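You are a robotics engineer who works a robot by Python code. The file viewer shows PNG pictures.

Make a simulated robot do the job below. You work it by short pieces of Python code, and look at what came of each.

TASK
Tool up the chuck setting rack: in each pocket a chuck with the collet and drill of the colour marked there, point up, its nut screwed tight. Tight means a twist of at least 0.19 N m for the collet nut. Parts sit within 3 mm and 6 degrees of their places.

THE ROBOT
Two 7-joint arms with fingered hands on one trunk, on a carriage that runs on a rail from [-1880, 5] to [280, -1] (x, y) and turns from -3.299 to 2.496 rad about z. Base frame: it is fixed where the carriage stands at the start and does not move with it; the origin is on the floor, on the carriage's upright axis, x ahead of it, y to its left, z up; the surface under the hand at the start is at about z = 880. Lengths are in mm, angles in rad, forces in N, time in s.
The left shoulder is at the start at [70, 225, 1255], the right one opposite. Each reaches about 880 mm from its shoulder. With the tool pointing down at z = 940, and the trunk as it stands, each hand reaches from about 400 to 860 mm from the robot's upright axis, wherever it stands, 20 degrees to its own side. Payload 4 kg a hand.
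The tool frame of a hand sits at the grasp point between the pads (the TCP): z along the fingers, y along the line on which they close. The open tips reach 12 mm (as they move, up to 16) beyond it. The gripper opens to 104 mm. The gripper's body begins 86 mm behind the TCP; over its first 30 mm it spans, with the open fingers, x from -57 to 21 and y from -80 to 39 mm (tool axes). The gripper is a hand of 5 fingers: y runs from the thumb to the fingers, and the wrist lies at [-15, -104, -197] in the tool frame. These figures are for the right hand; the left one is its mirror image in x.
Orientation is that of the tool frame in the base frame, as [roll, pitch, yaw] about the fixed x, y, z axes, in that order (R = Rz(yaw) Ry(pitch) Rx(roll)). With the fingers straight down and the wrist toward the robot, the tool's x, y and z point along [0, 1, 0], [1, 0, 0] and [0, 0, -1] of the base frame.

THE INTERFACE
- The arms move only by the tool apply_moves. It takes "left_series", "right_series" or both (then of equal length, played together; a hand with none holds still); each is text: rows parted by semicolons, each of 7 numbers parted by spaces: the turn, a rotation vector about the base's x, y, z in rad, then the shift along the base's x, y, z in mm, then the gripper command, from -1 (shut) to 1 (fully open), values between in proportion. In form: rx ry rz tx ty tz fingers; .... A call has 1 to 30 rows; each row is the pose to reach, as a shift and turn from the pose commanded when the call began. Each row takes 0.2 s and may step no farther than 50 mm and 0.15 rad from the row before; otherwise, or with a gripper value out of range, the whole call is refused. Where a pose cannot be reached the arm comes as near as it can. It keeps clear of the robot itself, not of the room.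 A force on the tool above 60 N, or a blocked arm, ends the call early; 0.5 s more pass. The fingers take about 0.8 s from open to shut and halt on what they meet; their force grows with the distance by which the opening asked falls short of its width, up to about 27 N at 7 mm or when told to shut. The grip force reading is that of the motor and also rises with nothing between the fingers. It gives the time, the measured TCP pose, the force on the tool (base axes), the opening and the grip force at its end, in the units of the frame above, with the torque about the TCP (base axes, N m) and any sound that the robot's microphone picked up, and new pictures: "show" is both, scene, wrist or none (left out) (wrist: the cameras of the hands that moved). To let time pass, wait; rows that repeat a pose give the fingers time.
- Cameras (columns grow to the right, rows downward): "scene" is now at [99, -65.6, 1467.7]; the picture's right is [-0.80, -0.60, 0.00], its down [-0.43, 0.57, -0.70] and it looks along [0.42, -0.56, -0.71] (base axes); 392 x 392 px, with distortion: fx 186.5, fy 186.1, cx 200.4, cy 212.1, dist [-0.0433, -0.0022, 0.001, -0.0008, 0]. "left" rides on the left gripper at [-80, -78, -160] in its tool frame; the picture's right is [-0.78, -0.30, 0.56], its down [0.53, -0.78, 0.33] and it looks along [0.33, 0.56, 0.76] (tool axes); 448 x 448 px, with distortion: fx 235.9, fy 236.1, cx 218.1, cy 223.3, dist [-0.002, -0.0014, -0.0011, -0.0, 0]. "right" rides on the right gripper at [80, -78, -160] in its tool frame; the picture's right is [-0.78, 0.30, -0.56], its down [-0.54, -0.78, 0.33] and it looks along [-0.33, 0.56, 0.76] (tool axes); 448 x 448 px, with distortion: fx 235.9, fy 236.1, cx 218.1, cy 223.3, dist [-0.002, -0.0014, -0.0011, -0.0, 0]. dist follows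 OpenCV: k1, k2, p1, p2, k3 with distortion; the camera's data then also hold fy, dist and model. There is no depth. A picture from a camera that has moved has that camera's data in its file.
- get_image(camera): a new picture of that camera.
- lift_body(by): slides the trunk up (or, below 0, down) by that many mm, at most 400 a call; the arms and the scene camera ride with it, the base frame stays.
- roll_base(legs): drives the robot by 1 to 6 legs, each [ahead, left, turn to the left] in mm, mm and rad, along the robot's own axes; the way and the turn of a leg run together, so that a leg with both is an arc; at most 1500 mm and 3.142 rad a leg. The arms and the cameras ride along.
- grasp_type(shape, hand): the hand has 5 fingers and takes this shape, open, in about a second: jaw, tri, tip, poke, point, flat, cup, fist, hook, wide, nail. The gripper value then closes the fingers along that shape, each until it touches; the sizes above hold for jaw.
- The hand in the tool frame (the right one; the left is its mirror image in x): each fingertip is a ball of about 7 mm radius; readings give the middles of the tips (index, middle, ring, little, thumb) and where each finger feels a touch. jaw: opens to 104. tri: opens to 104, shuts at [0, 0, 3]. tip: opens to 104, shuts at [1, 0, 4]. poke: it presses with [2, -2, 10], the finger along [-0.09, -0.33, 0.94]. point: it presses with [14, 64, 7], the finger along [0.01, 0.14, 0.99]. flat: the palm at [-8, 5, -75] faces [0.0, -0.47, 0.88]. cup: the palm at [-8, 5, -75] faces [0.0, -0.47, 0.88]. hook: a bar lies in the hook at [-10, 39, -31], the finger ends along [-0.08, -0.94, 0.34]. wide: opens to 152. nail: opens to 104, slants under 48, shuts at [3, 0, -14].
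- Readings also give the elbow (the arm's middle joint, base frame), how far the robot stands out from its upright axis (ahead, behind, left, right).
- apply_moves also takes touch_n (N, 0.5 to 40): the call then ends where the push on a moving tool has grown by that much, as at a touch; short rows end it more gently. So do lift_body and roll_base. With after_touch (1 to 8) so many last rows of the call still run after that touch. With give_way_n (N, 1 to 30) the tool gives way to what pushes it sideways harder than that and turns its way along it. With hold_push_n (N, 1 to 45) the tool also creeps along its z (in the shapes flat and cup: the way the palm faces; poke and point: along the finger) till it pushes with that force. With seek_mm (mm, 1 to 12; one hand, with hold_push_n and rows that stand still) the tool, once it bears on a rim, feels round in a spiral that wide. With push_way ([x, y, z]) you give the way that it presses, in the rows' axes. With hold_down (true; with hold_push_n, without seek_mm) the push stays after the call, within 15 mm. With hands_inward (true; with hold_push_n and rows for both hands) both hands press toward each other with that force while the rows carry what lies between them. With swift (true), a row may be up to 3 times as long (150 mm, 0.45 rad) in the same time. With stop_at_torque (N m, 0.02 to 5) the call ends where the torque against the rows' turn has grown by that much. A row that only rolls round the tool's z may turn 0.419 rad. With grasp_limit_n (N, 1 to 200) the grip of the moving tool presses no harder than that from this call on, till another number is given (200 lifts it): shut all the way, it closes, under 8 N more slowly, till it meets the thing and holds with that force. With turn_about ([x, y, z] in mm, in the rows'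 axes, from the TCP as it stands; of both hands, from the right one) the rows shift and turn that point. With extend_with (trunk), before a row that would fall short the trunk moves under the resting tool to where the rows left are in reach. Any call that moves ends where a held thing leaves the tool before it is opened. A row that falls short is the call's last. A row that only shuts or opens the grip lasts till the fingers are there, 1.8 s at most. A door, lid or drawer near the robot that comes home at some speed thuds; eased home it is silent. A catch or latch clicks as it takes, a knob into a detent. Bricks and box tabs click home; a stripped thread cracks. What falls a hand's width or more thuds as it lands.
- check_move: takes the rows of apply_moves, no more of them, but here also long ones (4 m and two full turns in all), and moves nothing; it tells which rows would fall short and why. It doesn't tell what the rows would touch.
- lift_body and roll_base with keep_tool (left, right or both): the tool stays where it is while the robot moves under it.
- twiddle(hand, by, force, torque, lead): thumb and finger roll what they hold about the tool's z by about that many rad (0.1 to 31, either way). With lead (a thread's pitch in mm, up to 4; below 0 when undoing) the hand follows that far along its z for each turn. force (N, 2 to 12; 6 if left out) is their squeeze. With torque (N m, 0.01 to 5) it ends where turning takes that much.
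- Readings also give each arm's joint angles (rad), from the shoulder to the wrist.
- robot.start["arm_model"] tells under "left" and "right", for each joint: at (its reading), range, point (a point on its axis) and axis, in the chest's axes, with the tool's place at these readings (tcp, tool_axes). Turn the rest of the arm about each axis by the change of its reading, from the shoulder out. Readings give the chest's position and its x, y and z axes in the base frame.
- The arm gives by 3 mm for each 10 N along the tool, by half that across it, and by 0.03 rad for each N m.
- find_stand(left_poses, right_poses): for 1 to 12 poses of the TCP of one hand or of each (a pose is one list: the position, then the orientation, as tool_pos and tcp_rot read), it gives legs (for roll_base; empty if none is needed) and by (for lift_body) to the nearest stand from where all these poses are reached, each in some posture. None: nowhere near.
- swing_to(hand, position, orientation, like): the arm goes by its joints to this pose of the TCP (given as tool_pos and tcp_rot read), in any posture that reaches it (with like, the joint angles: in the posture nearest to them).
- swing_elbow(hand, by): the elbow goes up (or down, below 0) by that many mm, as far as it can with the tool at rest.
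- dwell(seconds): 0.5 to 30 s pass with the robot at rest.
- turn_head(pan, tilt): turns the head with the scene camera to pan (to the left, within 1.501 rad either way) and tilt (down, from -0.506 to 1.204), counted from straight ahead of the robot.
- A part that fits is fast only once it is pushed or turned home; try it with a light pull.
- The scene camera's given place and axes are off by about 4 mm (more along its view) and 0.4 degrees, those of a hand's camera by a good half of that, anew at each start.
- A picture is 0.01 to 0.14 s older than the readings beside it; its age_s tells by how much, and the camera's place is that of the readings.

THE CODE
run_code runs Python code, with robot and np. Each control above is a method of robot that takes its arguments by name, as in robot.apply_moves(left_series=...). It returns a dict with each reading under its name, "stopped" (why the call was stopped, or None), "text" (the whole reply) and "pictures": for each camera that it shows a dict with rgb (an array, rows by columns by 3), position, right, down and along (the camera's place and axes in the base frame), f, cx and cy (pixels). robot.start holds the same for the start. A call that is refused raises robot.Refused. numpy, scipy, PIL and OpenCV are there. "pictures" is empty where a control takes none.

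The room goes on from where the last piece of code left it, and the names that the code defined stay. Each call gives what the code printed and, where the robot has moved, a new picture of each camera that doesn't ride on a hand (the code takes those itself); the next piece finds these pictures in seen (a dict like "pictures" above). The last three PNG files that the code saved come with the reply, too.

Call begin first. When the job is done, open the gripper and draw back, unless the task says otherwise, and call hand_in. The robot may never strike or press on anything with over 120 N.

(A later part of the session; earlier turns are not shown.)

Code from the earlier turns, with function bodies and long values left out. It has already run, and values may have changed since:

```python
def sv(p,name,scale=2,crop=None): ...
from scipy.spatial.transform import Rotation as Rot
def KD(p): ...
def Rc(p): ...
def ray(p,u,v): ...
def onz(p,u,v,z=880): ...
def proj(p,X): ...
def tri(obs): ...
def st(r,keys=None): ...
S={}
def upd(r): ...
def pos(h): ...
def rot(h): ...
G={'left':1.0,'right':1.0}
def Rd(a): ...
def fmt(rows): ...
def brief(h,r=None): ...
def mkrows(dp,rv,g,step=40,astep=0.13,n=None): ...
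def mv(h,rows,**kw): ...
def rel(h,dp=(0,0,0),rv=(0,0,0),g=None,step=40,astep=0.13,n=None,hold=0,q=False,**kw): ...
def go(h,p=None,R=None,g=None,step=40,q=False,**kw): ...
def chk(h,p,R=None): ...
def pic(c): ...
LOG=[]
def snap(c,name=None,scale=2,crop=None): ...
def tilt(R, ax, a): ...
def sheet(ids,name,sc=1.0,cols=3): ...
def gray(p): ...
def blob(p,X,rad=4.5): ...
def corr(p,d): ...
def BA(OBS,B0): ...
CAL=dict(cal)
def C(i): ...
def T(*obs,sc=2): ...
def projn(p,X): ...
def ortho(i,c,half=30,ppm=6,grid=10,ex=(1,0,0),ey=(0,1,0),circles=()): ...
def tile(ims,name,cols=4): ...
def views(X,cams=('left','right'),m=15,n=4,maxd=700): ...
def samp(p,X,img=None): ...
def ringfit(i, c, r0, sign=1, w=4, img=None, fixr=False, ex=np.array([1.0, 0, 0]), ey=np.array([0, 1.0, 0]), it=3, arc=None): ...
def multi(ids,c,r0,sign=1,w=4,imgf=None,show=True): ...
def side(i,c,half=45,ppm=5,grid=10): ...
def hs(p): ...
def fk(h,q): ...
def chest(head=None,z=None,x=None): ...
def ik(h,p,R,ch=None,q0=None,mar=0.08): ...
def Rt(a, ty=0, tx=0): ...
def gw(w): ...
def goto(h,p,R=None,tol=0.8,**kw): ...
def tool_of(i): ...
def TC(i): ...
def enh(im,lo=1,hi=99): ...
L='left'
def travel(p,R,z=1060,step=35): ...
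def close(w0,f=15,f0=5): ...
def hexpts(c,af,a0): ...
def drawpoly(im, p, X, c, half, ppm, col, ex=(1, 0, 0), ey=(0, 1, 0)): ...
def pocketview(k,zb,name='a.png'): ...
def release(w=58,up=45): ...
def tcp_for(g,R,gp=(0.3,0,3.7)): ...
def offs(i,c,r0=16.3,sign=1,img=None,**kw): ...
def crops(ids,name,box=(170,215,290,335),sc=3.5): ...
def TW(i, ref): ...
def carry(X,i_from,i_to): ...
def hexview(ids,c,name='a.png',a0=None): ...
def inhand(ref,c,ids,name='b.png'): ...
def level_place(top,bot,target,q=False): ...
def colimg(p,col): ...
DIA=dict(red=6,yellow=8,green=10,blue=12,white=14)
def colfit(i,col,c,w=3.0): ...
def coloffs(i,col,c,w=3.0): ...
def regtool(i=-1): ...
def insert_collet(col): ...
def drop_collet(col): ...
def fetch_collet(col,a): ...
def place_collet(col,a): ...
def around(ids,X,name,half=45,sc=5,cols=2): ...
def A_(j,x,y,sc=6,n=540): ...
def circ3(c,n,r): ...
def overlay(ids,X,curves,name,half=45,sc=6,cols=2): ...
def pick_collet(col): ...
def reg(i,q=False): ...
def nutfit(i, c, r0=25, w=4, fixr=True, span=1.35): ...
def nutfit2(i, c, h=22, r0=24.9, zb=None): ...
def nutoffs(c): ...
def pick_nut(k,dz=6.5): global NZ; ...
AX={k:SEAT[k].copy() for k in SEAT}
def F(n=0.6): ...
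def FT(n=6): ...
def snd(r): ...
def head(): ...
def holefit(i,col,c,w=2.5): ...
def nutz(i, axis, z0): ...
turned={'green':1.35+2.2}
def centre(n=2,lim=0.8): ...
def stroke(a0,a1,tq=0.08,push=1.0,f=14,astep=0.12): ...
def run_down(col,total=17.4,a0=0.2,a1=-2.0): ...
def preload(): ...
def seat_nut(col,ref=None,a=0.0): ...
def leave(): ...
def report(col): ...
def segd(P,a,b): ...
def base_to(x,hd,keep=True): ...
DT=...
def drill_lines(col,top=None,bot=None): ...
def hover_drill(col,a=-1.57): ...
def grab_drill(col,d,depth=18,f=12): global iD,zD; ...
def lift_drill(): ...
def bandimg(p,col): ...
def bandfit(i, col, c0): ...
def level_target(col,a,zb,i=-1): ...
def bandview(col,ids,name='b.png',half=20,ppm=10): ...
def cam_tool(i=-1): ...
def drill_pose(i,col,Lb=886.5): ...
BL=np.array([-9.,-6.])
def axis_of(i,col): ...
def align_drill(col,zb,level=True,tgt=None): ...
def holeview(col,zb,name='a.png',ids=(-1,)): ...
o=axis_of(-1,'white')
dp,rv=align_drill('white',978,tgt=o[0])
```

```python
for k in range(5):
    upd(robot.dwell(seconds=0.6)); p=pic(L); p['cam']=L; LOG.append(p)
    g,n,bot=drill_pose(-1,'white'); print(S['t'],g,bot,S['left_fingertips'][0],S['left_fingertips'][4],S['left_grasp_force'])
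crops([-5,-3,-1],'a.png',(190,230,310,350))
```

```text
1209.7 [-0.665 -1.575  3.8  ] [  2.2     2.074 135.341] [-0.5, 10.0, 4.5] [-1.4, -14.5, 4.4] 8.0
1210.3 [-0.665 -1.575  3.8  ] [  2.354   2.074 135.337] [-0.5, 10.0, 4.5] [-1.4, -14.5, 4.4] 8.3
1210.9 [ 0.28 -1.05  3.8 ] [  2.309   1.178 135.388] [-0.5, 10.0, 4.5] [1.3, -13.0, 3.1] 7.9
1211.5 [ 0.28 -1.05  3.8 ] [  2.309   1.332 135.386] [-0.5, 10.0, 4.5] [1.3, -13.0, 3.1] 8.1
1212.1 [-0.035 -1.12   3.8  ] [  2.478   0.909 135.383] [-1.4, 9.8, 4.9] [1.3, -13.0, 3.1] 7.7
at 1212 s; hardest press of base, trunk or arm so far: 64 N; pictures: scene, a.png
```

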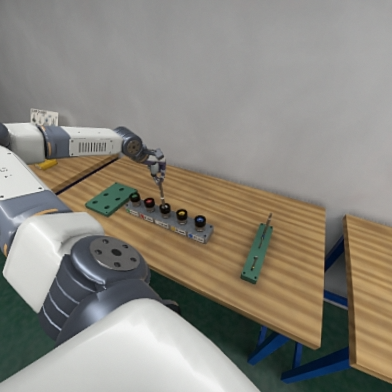

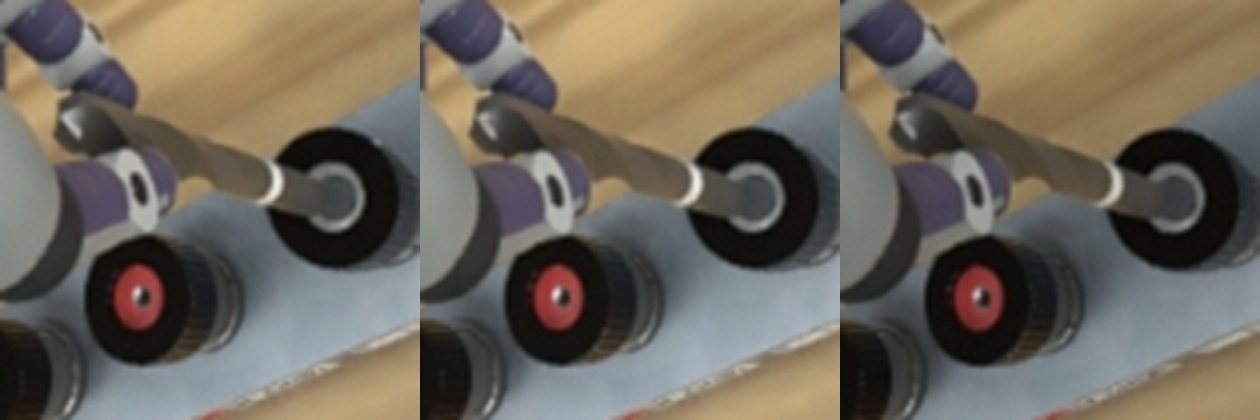

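```python
def realign(col,zb,level=True):
    snap(L); reg(-1,True); o=axis_of(-1,col); print('axis',o)
    dp,rv=align_drill(col,zb,level,tgt=o[0] if o[3]>25 else None); return dp,rv
dp,rv=realign('white',977); rel(L,dp,rv,n=2,hold=1,q=True)
dp,rv=realign('white',972.5,False); print(dp)
if np.linalg.norm(dp[:2])<4:
    rel(L,dp,rv,n=2,hold=1,q=True)
    dp,rv=realign('white',972.5,False)
holeview('white',972.5)
```

```text
pic 211 left [ 567.5 -540.1 1272. ]
axis (array([ 648.433, -616.575,  974.6  ]), np.float64(25.18), 0.27, 39)
pinch [-0.035 -1.12   3.8  ] bottom tool [  2.478   0.909 135.383] bottom [ 655.865 -618.447  979.159] lean deg [0.921 2.092 0.   ] shift [-2.49  -0.303 -2.074]
pic 212 left [ 569.  -543.7 1275.3]
axis (array([ 648.174, -616.646,  974.6  ]), np.float64(25.19), 0.25, 40)
pinch [-0.525 -1.435  3.8  ] bottom tool [ 10.077   3.824 134.89 ] bottom [ 655.824 -618.845  978.665] lean deg [1.086 3.7   0.   ] shift [-7.65   2.199 -6.165]
[-7.65   2.199 -6.165]
at 1213 s; hardest press of base, trunk or arm so far: 64 N; pictures: scene, a.png
```

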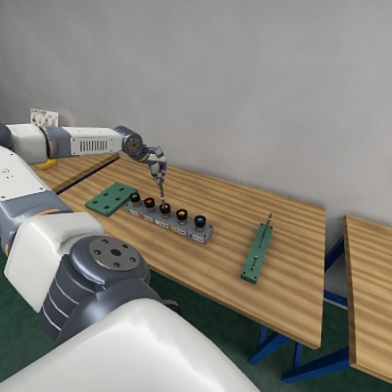

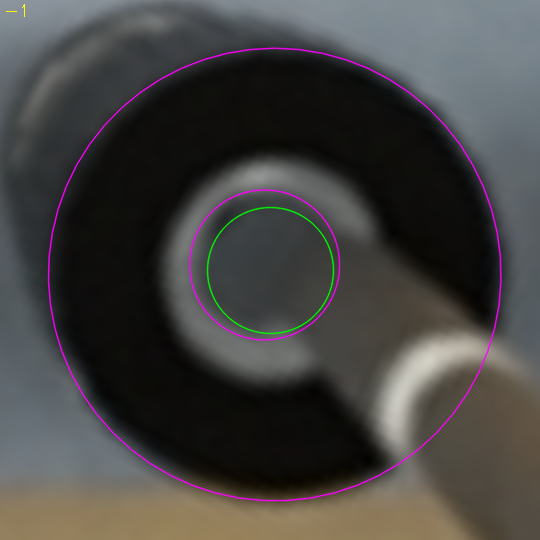

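```python
LB=882.0
def drill_pose(i,col):
    zb=zD-932.5; b=bandfit(i,col,[BL[0],BL[1],zb]); BL[:]=b[:2]
    ft=np.array(S['left_fingertips']); g=(ft[0]+ft[4])/2; g=np.array([g[0]*0.7,g[1]*0.7,3.8])
    n=(b-g)/np.linalg.norm(b-g)
    return g,n,g+n*((zD-LB)-3.8)
print(F())
rel(L,[0,0,6],n=3,hold=4); print(S['left_mean force'])
dp,rv=realign('white',979)
bandview('white',[iD,-2,-1],half=25,ppm=8)
```

```text
[-0.99  0.16  3.32]
[left] t=1215.1 pos=[647.3, -617.7, 1116.1] rot=[-3.116, 0.016, 0.001] F=[0.6, 0.1, -1.2] T=[-0.02, 0.05, 0.01] w=4.3 gf=7.4 stop=None {'left_touch': [[-0.8, 5.7, 4.8], None, None, None, [1.1, -8.0, 4.4]]}
[0.17, 0.33, -1.71]
pic 213 left [ 569.5 -544.5 1279.6]
axis (array([ 647.812, -617.086,  974.6  ]), np.float64(25.17), 0.26, 44)
pinch [-0.28  -1.085  3.8  ] bottom tool [  3.661  -1.903 139.863] bottom [ 649.508 -612.576  977.665] lean deg [-1.756  0.721  0.   ] shift [ 0.066 -0.222  1.439]
at 1215 s; hardest press of base, trunk or arm so far: 64 N; pictures: scene, b.png
```

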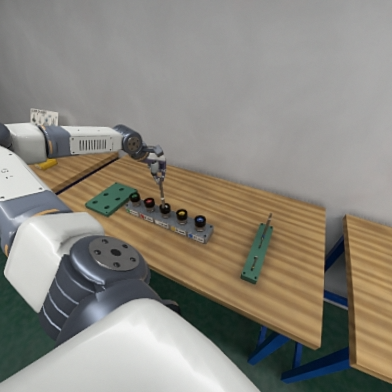

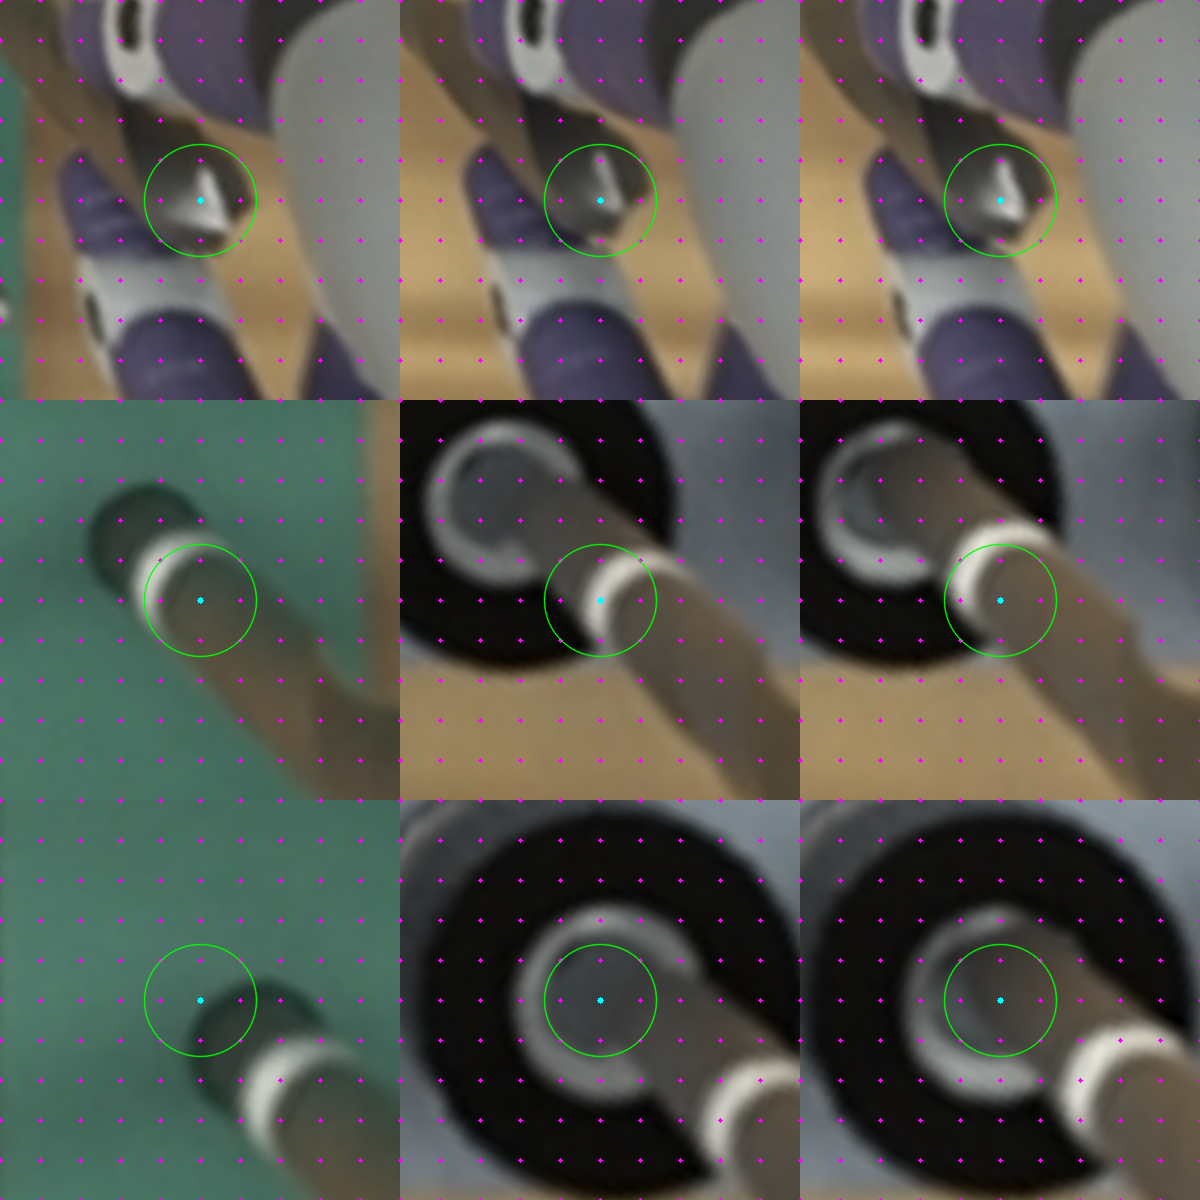

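```python
rel(L,[dp[0],dp[1],0],rv,n=2,hold=2,q=True)
dp,rv=realign('white',973,False)
assert np.linalg.norm(dp[:2])<4
rel(L,[dp[0],dp[1],0],n=1,hold=2,q=True)
dp,rv=realign('white',973,False)
holeview('white',973-dp[2])
```

```text
pic 214 left [ 572.4 -539.1 1279.4]
axis (array([ 648.188, -617.139,  974.6  ]), np.float64(25.25), 0.31, 47)
pinch [-0.28  -1.085  3.8  ] bottom tool [  3.661  -2.539 139.858] bottom [ 647.162 -617.498  978.713] lean deg [ 0.099 -0.19   0.   ] shift [ 1.026  0.359 -5.713]
pic 215 left [ 573.7 -538.1 1276.6]
axis (array([ 648.519, -616.522,  974.6  ]), np.float64(25.1), 0.29, 43)
pinch [-0.28  -1.085  3.8  ] bottom tool [  3.184  -2.38  139.872] bottom [ 648.519 -617.335  976.793] lean deg [ 0.235 -0.322  0.   ] shift [-0.     0.813 -3.793]
at 1217 s; hardest press of base, trunk or arm so far: 64 N; pictures: scene, a.png
```

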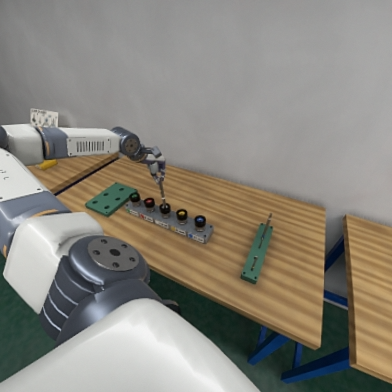

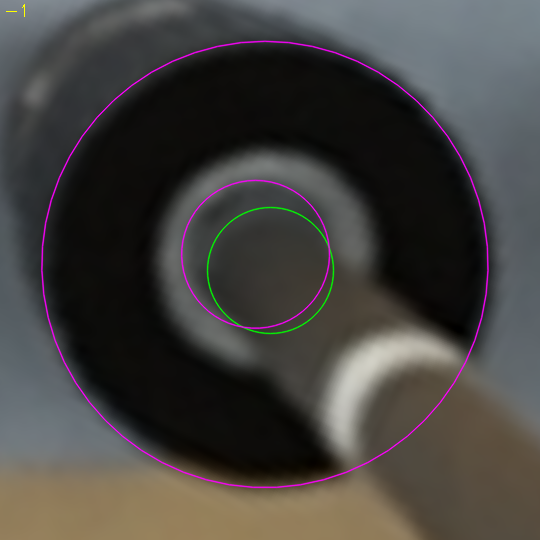

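```python
z0=pos(L)[2]; zb0=973-dp[2]
rel(L,[dp[0],dp[1]*0.7,0],q=True)
r=rel(L,[0,0,-14],step=1.5,touch_n=2.5); print('bottom z',zb0+pos(L)[2]-z0,F())
if r['stopped'] is None:
    r=rel(L,[0,0,-38],step=2,touch_n=2.5); print('bottom z',zb0+pos(L)[2]-z0,F())
snap(L); crops([-2,-1],'a.png',(190,230,310,350),5)
```

```text
[left] t=1219.6 pos=[649.0, -616.1, 1103.5] rot=[3.13, 0.032, -0.001] F=[0.5, 0.1, -1.8] T=[0.0, 0.01, -0.01] w=4.4 gf=7.8 stop=None {'left_touch': [[0.3, 6.6, 5.4], None, None, None, [1.0, -7.8, 4.1]]}
bottom z 961.8929759110952 [-0.43 -0.07 -1.65]
[left] t=1224.7 pos=[647.8, -615.6, 1069.3] rot=[3.13, 0.032, -0.001] F=[0.0, -0.3, -0.9] T=[-0.01, 0.03, 0.03] w=4.7 gf=7.7 stop=stopped in row 19 (left hand): the force on the tool changed by as much as was asked; the commanded pose now lies on the row's line, as far along as the tool got {'left_touch': [[0.1, 5.5, 4.1], None, None, None, [1.4, -8.0, 4.3]]}
bottom z 927.6929759110951 [ 0.03  0.42 -0.92]
pic 216 left [ 572.9 -537.9 1230.3]
at 1225 s; hardest press of base, trunk or arm so far: 64 N; pictures: scene, a.png
```

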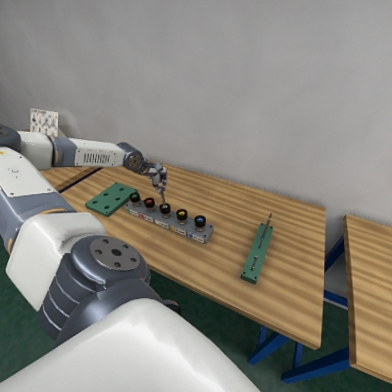

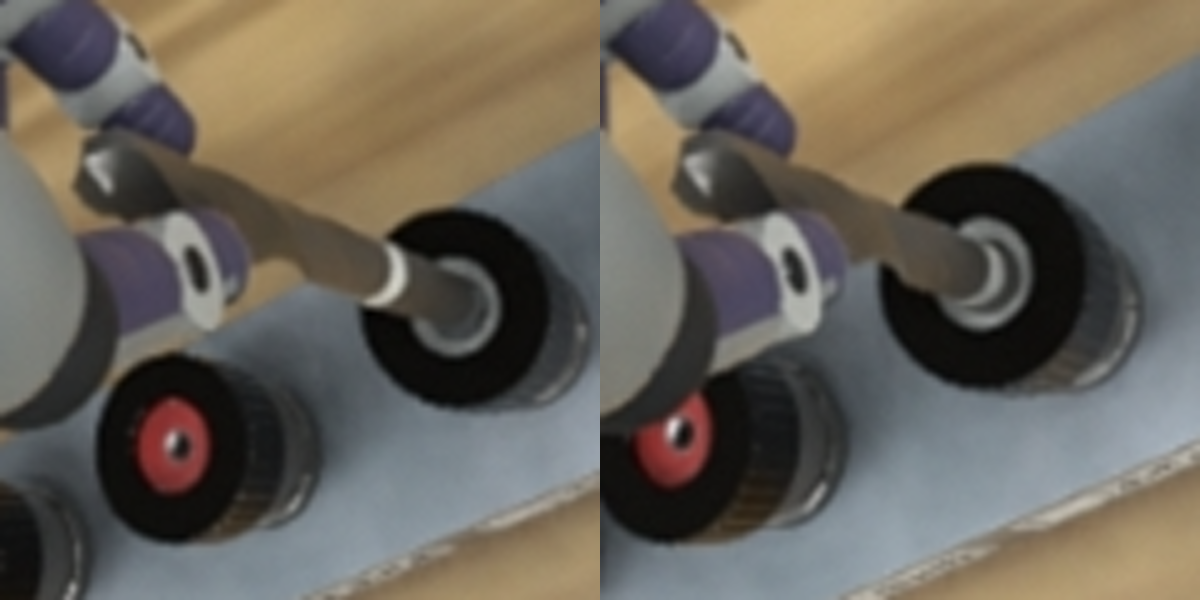

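```python
def release_drill(col):
    rel(L,[0,0,-1.5],n=1,hold=3,q=True); print('push',S['left_mean force'],pos(L))
    rel(L,[0,0,1.0],n=1,q=True)
    rel(L,g=gw(34),hold=1,q=True); rel(L,[0,0,45],step=15,q=True)
    snap(L); reg(-1)
release_drill('white')
TOPS={'white':DT['white'][2]+46}
overlay([-1],np.r_[AX['white'][:2],1030],drill_lines('white',np.r_[AX['white'][:2],TOPS['white']],np.r_[AX['white'][:2],970]),'a.png',50,8,1)
rel(L,[0,90,10],step=30,q=True)
upd(robot.grasp_type(shape='tri',hand=L)); G[L]=1
rel(L,g=gw(68),hold=1,q=True)
for col in AX:
    for a in (0.1,-0.7):
        R=Rt(a,-0.6); q,e_,P=ik(L,tcp_for(np.r_[AX[col][:2],963.5],R),R); print(col,a,round(e_,1),np.round(q,2),np.round(P[3]))
```

```text
push [-0.49, 0.08, 1.15] [ 647.5 -615.4 1068.9]
pic 217 left [ 574.  -537.  1273.2]
reg 217 ['p3', 'r2'] [0.036 0.063 0.121] 0.33
green 0.1 0.0 [ 1.89  1.87 -2.38  1.45  0.51 -0.89  2.54] [ 706. -223. 1278.]
green -0.7 0.0 [ 1.79  1.92 -2.34  1.14  2.3  -0.22  0.22] [ 709. -204. 1283.]
red 0.1 0.1 [ 1.8   1.8  -2.36  1.69  0.45 -1.1   2.76] [ 703. -242. 1290.]
red -0.7 0.1 [ 0.57  1.83 -1.6   1.5   2.31  0.23  0.65] [ 693. -263. 1375.]
white 0.1 3.2 [ 1.9   1.68 -2.49  1.86  0.47 -1.31  2.92] [ 691. -281. 1296.]
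white -0.7 0.0 [ 1.81  2.   -2.32  1.77  0.41 -0.48  2.09] [ 711. -179. 1275.]
yellow 0.1 0.0 [-0.09  1.33 -0.38  1.95  0.38 -1.62  2.91] [ 668. -305. 1231.]
yellow -0.7 0.0 [ 1.72  1.84 -2.34  1.96  0.18 -0.72  2.47] [ 706. -227. 1294.]
blue 0.1 0.0 [ 0.34  1.14 -0.74  1.97  0.32 -1.87  2.92] [ 623. -344. 1180.]
blue -0.7 0.0 [ 1.49  1.6  -2.19  2.08  0.14 -0.97  2.73] [ 682. -303. 1307.]
at 1233 s; hardest press of base, trunk or arm so far: 64 N; pictures: scene, a.png
```

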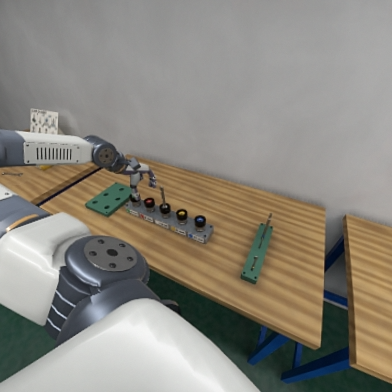

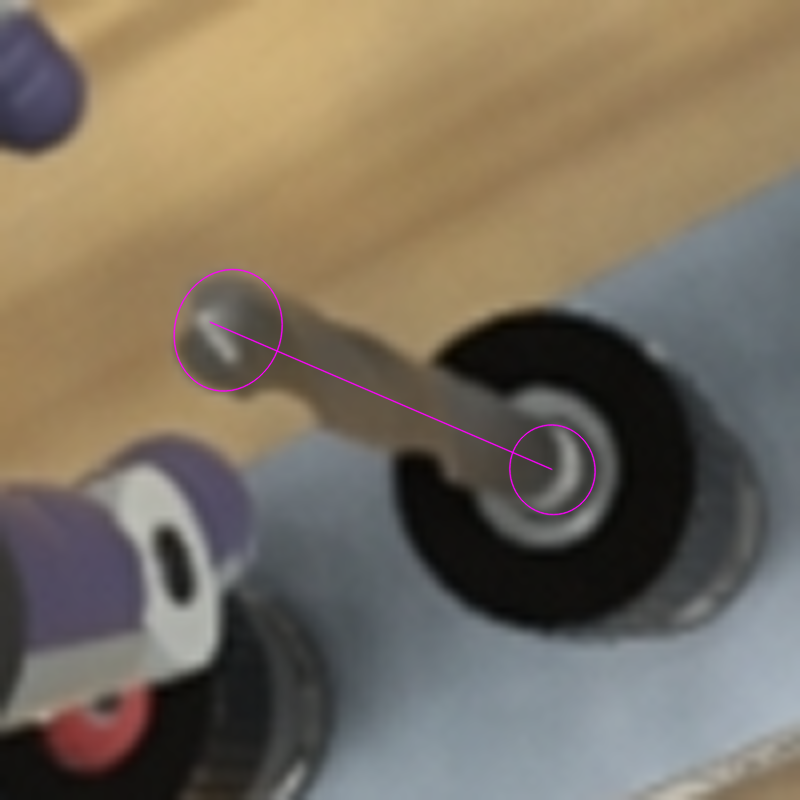

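```python
rel(L,[-40,40,0],step=30,q=True)
base_to(100,-2.0)
TY=-0.58
def nut_pose(col,a,back=0,up=0):
    R=Rt(a,TY); g=np.r_[AX[col][:2],963.5+up]+back*np.array([-np.sin(a),np.cos(a),0])
    return tcp_for(g,R),R
p_,R_=nut_pose('white',-0.05,90,90); print(chk(L,p_,R_)); go(L,p_,R_)
p_,R_=nut_pose('white',-0.05,60,25); go(L,p_,R_,step=20); print(S['left_elbow'],S['left_joint angles'])
snap(L,'a.png'); reg(-1)
```

```text
None [100.1, -1.1, 1318.3] -1.999418437595216 [ 609.3 -486.2 1123.3] [589.6, -77.7, 1420.4] [-349.8 -183.7 1356.4]
every row is in reach
left fingertips at the last pose, as now bent (base frame): [[693.0, -537.0, 1059.0], [693.0, -522.0, 1049.0], [648.0, -474.0, 1090.0], [646.0, -461.0, 1090.0], [610.0, -525.0, 1055.0]]
[left] t=1240.3 pos=[651.2, -525.6, 1057.8] rot=[3.141, 0.578, 1.52] F=[0.8, -0.6, 0.2] T=[0.0, -0.01, -0.03] w=68.3 gf=0.2 stop=None {}
[left] t=1241.7 pos=[651.2, -555.5, 992.1] rot=[3.14, 0.582, 1.52] F=[0.7, -0.2, 1.2] T=[-0.01, 0.0, 0.02] w=68.3 gf=0.2 stop=None {}
[615.1, -138.5, 1279.1] [1.768, 2.108, -2.201, 1.868, 0.379, -1.009, 2.459]
pic 218 left [ 574.3 -531.3 1169.2]
reg 218 ['p1', 'p2', 'p3', 'p4', 'r2'] [0.455 0.122 0.314] 0.83
at 1242 s; hardest press of base, trunk or arm so far: 64 N; pictures: scene, a.png
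```

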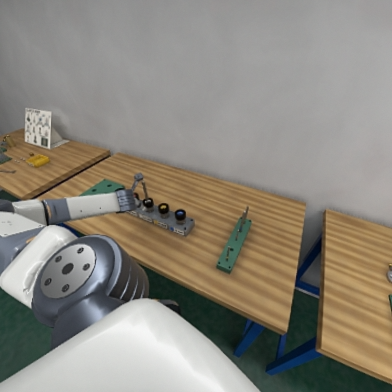

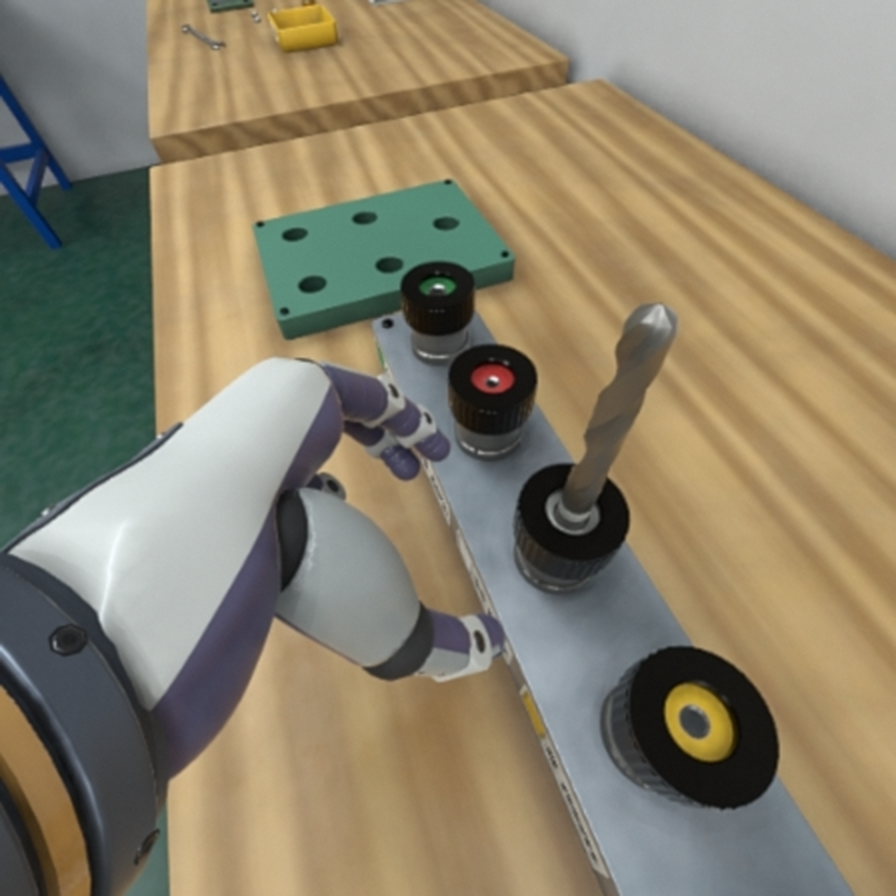

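```python
GPN=np.array([0.3,0,3.7])
def grasp_err(col):
    tp,tR=cam_tool(); o=axis_of(-1,col); c=o[0] if o[3]>25 and np.linalg.norm(o[0][:2]-AX[col][:2])<2.5 else AX[col]
    e_=np.r_[c[:2],963.5]-(tp+tR.apply(GPN)); print('axis',o,'err',e_); return e_
rel(L,g=gw(63),q=True)
e_=grasp_err('white')
r=rel(L,[e_[0],e_[1]*0.45,e_[2]*0.85],step=8,touch_n=2,q=True); assert r['stopped'] is None
snap(L); reg(-1,True); e_=grasp_err('white')
r=rel(L,e_,step=5,touch_n=2); assert r['stopped'] is None
snap(L,'a.png'); reg(-1,True); e_=grasp_err('white'); print(S.get('left_touch'),S['left_joint angles'])
```

```text
axis (array([ 647.664, -617.522,  974.6  ]), np.float64(25.54), 0.12, 57) err [ -3.646 -61.239 -25.504]
pic 219 left [ 570.5 -559.4 1146.4]
axis (array([ 647.694, -617.214,  974.6  ]), np.float64(25.51), 0.18, 50) err [ -0.098 -32.832  -2.521]
[left] t=1246.8 pos=[648.8, -616.4, 966.1] rot=[3.14, 0.581, 1.52] F=[0.3, 0.0, 0.2] T=[0.01, 0.01, -0.04] w=63.0 gf=0.0 stop=None {}
pic 220 left [ 572.5 -593.  1143.3]
axis (array([ 648.49, -617.04,  974.6 ]), np.float64(25.26), 0.16, 36) err [-0.159 -0.228  0.05 ]
[[0.0, 5.7, 4.5], None, None, None, [1.4, -7.8, 3.3]] [1.868, 1.89, -2.367, 1.665, 0.421, -0.96, 2.555]
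at 1247 s; hardest press of base, trunk or arm so far: 64 N; pictures: scene, a.png
```

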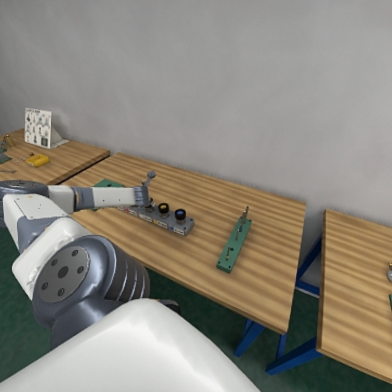

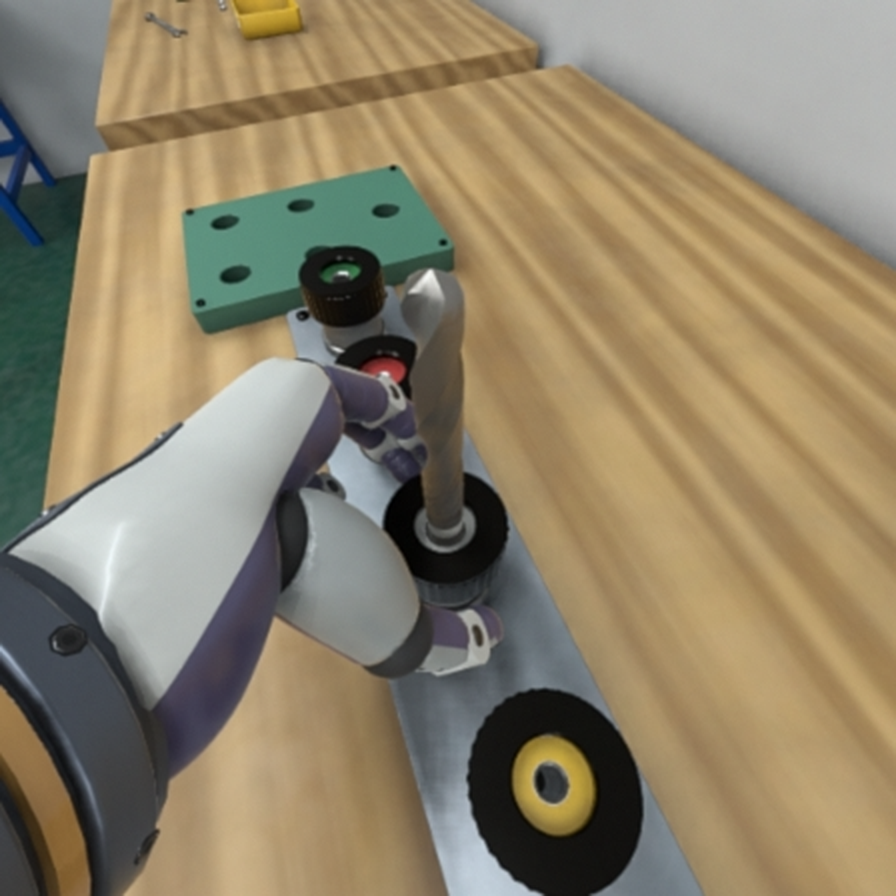

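```python
def TZ(n=10):
    Ts=[];Fs=[]
    for i in range(n):
        upd(robot.dwell(seconds=0.5)); Ts.append(S['left_torque']); Fs.append(S['left_ft_force'])
    Tm=np.mean(Ts,0);Fm=np.mean(Fs,0); r=-rot(L).apply(GPN)/1000
    return Tm[2]+np.cross(r,Fm)[2],np.round(Fm,1)
def turn(da,astep=0.04,**kw):
    return rel(L,[0,0,0],[0,0,da],astep=astep,turn_about=[float(x) for x in rot(L).apply(GPN)],q=True,**kw)
def grip_nut(f=18):
    rel(L,g=gw(56),q=True); rel(L,g=-1,hold=2,grasp_limit_n=5,q=True); rel(L,g=-1,hold=1,grasp_limit_n=f,q=True)
    print('grip',S['left_grip_width'],S['left_touch'],centre(2,1.0))
def open_nut(): rel(L,g=gw(62),hold=1,q=True)
T0,_=TZ(16); print('zero',T0)
def snug(col,a0=-0.05,a1=-0.55,nmax=5):
    for k in range(nmax):
        grip_nut(); h0=head()
        r=turn(a1-h0,0.03,stop_at_torque=0.1); turned[col]+=h0-head()
        t,f=TZ(6); print(col,r['stopped'],snd(r),'a',round(head(),3),'turned',round(turned[col],2),'torque',round(t-T0,3),f)
        if r['stopped'] or t-T0>0.09: return
        open_nut(); turn(a0-head(),0.12); snap(L); reg(-1,True); e_=grasp_err(col)
        if np.linalg.norm(e_)>1.2: rel(L,e_*0.7,q=True)
snug('white')
snap(L,'a.png')
```

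```text
zero 0.008172618734005372
grip 41.2 [[-8.5, 23.1, 4.1], [7.1, 24.2, 3.5], None, None, [0.2, -25.2, 2.9]] [-0.42  0.74  0.02]
white None [] a -0.545 turned 17.91 torque 0.035 [ 0.4  0.1 -0.2]
pic 221 left [ 571.6 -591.5 1142.7]
axis (array([ 647.775, -617.228,  974.6  ]), np.float64(25.24), 0.18, 37) err [-0.187  0.486  0.362]
grip 41.1 [[-9.5, 22.8, 4.2], [6.9, 24.1, 4.6], None, None, [0.0, -24.8, 2.8]] [ 1.2  -1.27 -0.11]
white None [] a -0.548 turned 18.4 torque 0.018 [-1.4 -1.2  0.3]
pic 222 left [ 571.8 -589.3 1144.9]
axis (array([ 647.908, -617.656,  974.6  ]), np.float64(25.32), 0.18, 34) err [ 0.076 -0.518 -1.272]
grip 40.8 [[-8.1, 23.2, 3.4], [8.4, 23.9, 5.1], None, None, [-0.7, -25.3, 2.6]] [0.   0.03 0.22]
white stopped in row 8 (left hand): the torque grew by the amount asked; the commanded pose is now the measured one [] a -0.241 turned 18.59 torque 0.065 [-0.1 -0.1  0.5]
pic 223 left [ 577.4 -578.  1143.5]
at 1296 s; hardest press of base, trunk or arm so far: 64 N; pictures: scene, a.png
```

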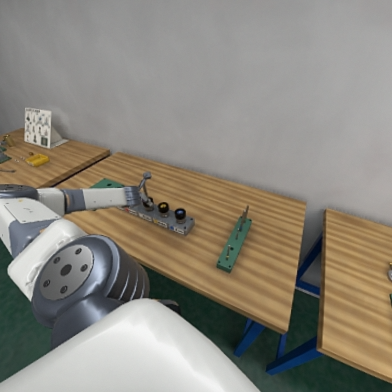

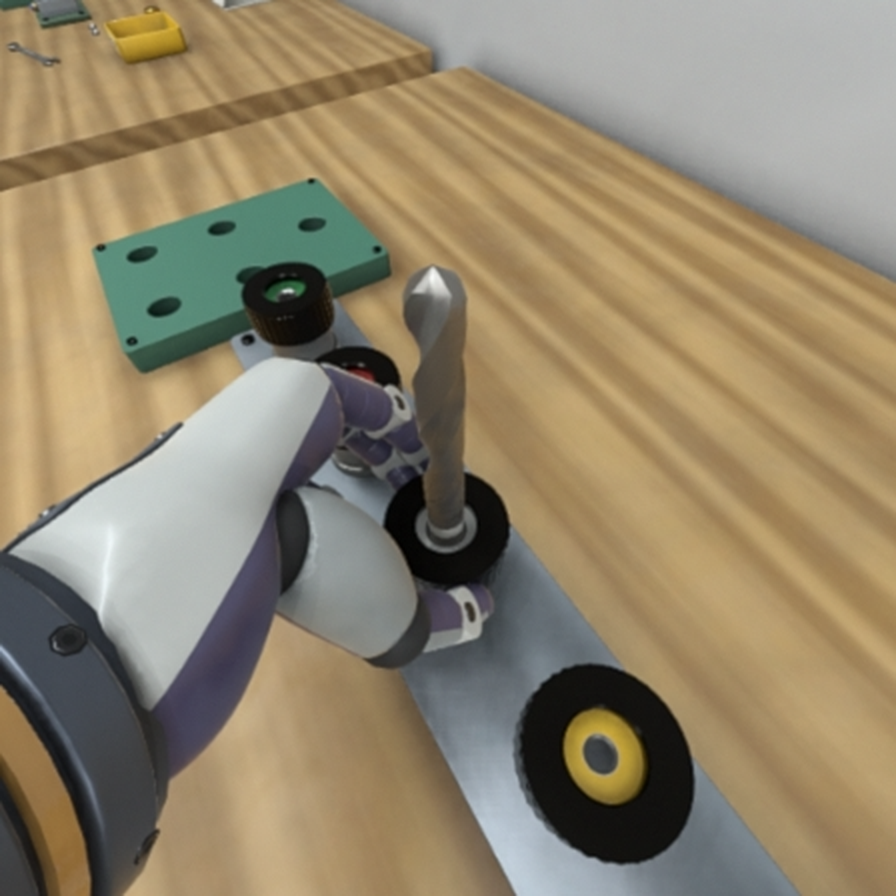

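```python
TQ={}
def tighten(col,goal=0.265,nmax=14):
    log=[]
    for k in range(nmax):
        t,f=TZ(6); t-=T0
        if t>goal-0.02:
            t2,f=TZ(10); t=(6*t+10*(t2-T0))/16
        log.append((round(head(),3),round(t,3))); 
        if t>=goal or head()<-0.62: break
        da=float(np.clip((goal+0.015-t)/4,0.012,0.03))
        r=turn(-da,0.015); turned[col]+=da
        if snd(r) or r['stopped']: print(snd(r),r['stopped']); break
    TQ[col]=t; print(col,log,f,S['left_touch'],S['left_grasp_force'])
    return t
tighten('white')
snap(L); crops([-2,-1],'a.png',(160,190,290,330),4.5)
```

```text
white [(np.float64(-0.24), np.float64(0.106)), (np.float64(-0.272), np.float64(0.117)), (np.float64(-0.298), np.float64(0.139)), (np.float64(-0.33), np.float64(0.159)), (np.float64(-0.36), np.float64(0.184)), (np.float64(-0.381), np.float64(0.211)), (np.float64(-0.398), np.float64(0.201)), (np.float64(-0.416), np.float64(0.21)), (np.float64(-0.434), np.float64(0.208)), (np.float64(-0.453), np.float64(0.232)), (np.float64(-0.468), np.float64(0.129)), (np.float64(-0.5), np.float64(0.141)), (np.float64(-0.526), np.float64(0.229)), (np.float64(-0.535), np.float64(0.234))] [-0.9 -2.9  0.2] [[-6.7, 21.8, 2.0], [8.2, 23.2, 4.1], None, None, [0.2, -25.0, 2.9]] 18.0
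pic 224 left [ 593.1 -560.6 1143.9]
at 1348 s; hardest press of base, trunk or arm so far: 64 N; pictures: scene, a.png
```

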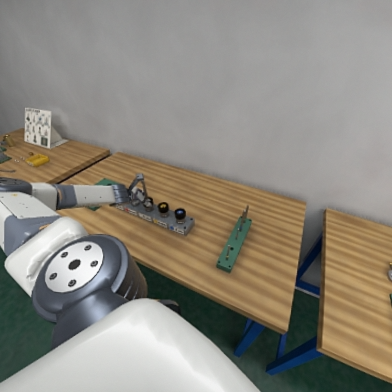

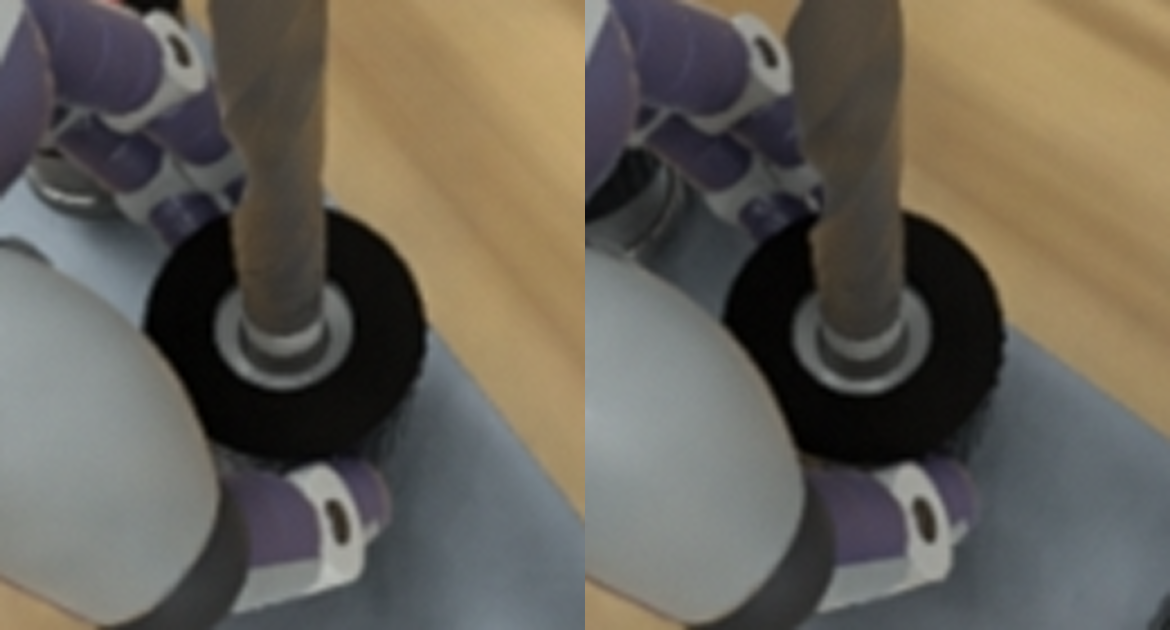

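```python
def regrip(col,a0=-0.05,f=26):
    open_nut(); turn(a0-head(),0.12); snap(L); reg(-1,True); e_=grasp_err(col)
    if np.linalg.norm(e_)>1.2: rel(L,e_*0.7,q=True)
    grip_nut(f)
def final(col,tq=0.27,da=-0.45):
    t0,f=TZ(6); h0=head(); print('before',round(t0-T0,3),f)
    r=turn(da,0.015,stop_at_torque=float(tq-max(0,t0-T0))); tz=S['left_torque'][2]
    t,f=TZ(6); print(col,r['stopped'],snd(r),'turned by',round(h0-head(),3),'end reading',tz,'held',round(t-T0,3),f,S['left_touch'],S['left_grasp_force'])
    return r,t-T0
regrip('white')
r,t=final('white')
snap(L); crops([-2,-1],'a.png',(160,190,290,330),4.5)
```

```text
pic 225 left [ 570.8 -592.1 1143.8]
axis (array([ 647.876, -617.817,  974.6  ]), np.float64(25.26), 0.17, 36) err [-0.064  0.379 -0.486]
grip 38.4 [[-7.9, 22.9, 2.6], [8.6, 24.8, 3.1], None, None, [-0.3, -23.9, 2.5]] [-0.38 -1.07  0.27]
before -0.038 [-0.2 -0.8  0.3]
Traceback (most recent call last):
  File "code112", line 8, in final
    r=turn(da,0.015,stop_at_torque=float(tq-max(0,t0-T0))); tz=S['left_torque'][2]
  File "code110", line 9, in turn
    return rel(L,[0,0,0],[0,0,da],astep=astep,turn_about=[float(x) for x in rot(L).apply(GPN)],q=True,**kw)
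  File "code4", line 29, in rel
    r=mv(h,rows,**kw)
  File "code4", line 24, in mv
    r=upd(robot.apply_moves(**{h+'_series':fmt(rows)},**kw)); G[h]=rows[-1][6]
          ~~~~~~~~~~~~~~~~~^^^^^^^^^^^^^^^^^^^^^^^^^^^^^^^^
Refused: the rows must be a list of 1 to 30 entries
at 1360 s; hardest press of base, trunk or arm so far: 64 N; pictures: scene
```

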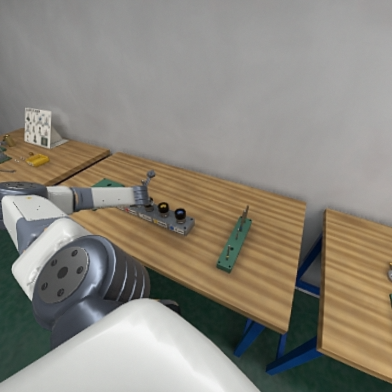

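```python
def final(col,tq=0.27,da=-0.43):
    t0,f=TZ(6); h0=head(); print('before',round(t0-T0,3),f)
    r=turn(da,0.015,stop_at_torque=float(tq-(t0-T0))); tz=S['left_torque'][2]
    t,f=TZ(6); print(col,r['stopped'],snd(r),'turned by',round(h0-head(),3),'end reading',tz,'held',round(t-T0,3),f,S['left_touch'],S['left_grasp_force'])
    return r,t-T0
r,t=final('white')
snap(L); crops([-2,-1],'a.png',(160,190,290,330),4.5)
```

```text
before -0.015 [ 0.1 -0.6  0.3]
white stopped in row 12 (left hand): the torque grew by the amount asked; the commanded pose is now the measured one [] turned by 0.135 end reading 0.27 held 0.275 [-1.2 -0.6  0.2] [[-7.6, 23.2, 3.5], [7.8, 23.2, 3.8], None, None, [-0.4, -25.5, 2.6]] 26.0
pic 226 left [ 574.2 -583.1 1142.6]
at 1370 s; hardest press of base, trunk or arm so far: 64 N; pictures: scene, a.png
```

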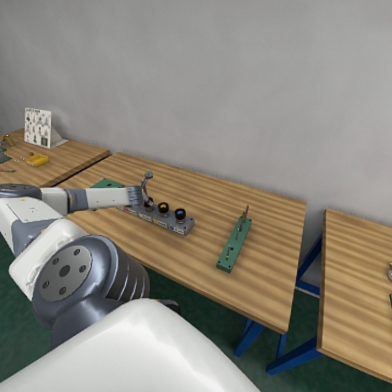

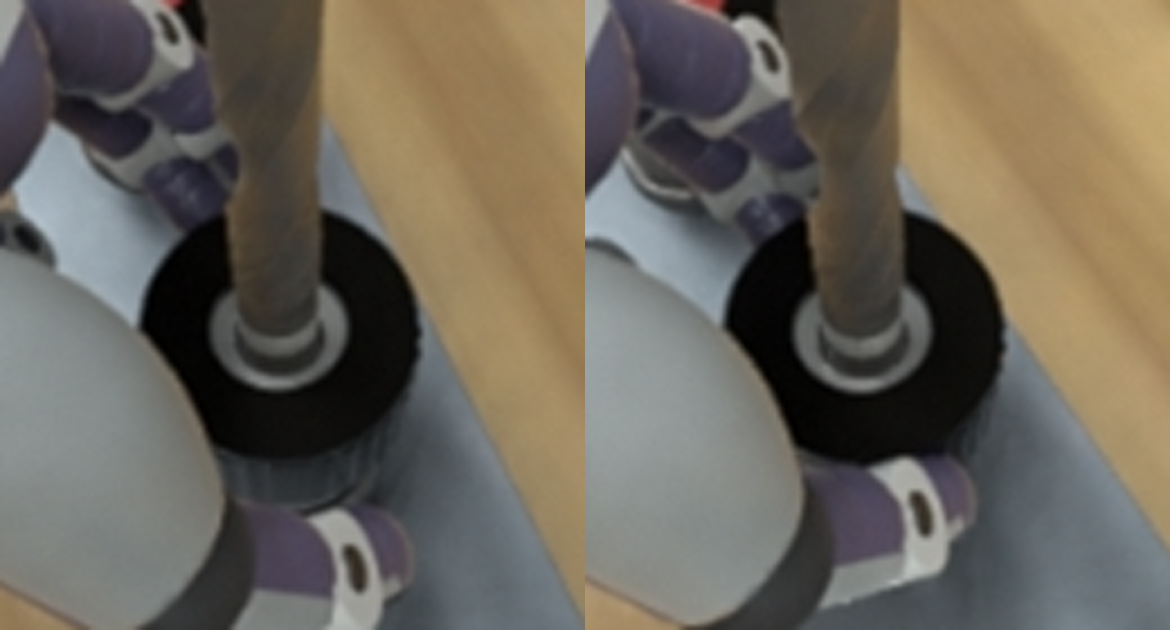

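```python
TQ['white']=t
def back_out(col):
    open_nut(); a=head(); b=np.array([-np.sin(a),np.cos(a),0])
    r=rel(L,b*35+[0,0,5],step=8,touch_n=3,q=True); assert r['stopped'] is None
    r=rel(L,b*35+[0,0,25],step=15,q=True)
    r=rel(L,b*40+[0,0,70],step=25,q=True)
def to_drill(col):
    p=pos(L); t=chk(L,[p[0]-30,-480,1140],Rd(-1.2)); assert t.startswith('every'),t
    go(L,[p[0]-30,-480,1140],Rd(-1.2),q=True)
    upd(robot.grasp_type(shape='tip',hand=L)); G[L]=1; rel(L,g=gw(32),hold=1,q=True)
    travel([300,-560,1140],Rd(-1.57),1140)
    return hover_drill(col)
back_out('white')
d=to_drill('blue')
```

```text
[left] t=1385.5 pos=[298.8, -558.6, 1139.7] rot=[3.136, 0.004, -0.005] F=[-0.3, 1.6, 0.6] T=[0.0, -0.04, -0.03] w=31.6 gf=0.1 stop=None {}
elbow [588.0, -283.8, 1367.3] [0.583, 1.749, -0.592, 2.325, 1.07, -1.192, 1.225]
[left] t=1389.3 pos=[205.9, -690.6, 1052.7] rot=[-3.139, 0.001, 0.003] F=[0.9, 0.2, -0.1] T=[0.04, 0.01, 0.02] w=31.7 gf=0.0 stop=None {}
elbow [476.4, -400.1, 1184.8] [0.738, 1.019, -0.675, 1.817, 0.677, -1.435, 0.976]
pic 227 left [ 125.7 -613.9 1212.1]
reg 227 ['r3', 'r4', 's4'] [-0.382 -0.879  0.118] 0.77
tool [ 206.771 -691.489 1053.152] off [  0.229  -0.111 -22.152]
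at 1389 s; hardest press of base, trunk or arm so far: 64 N; pictures: scene, a.png
```

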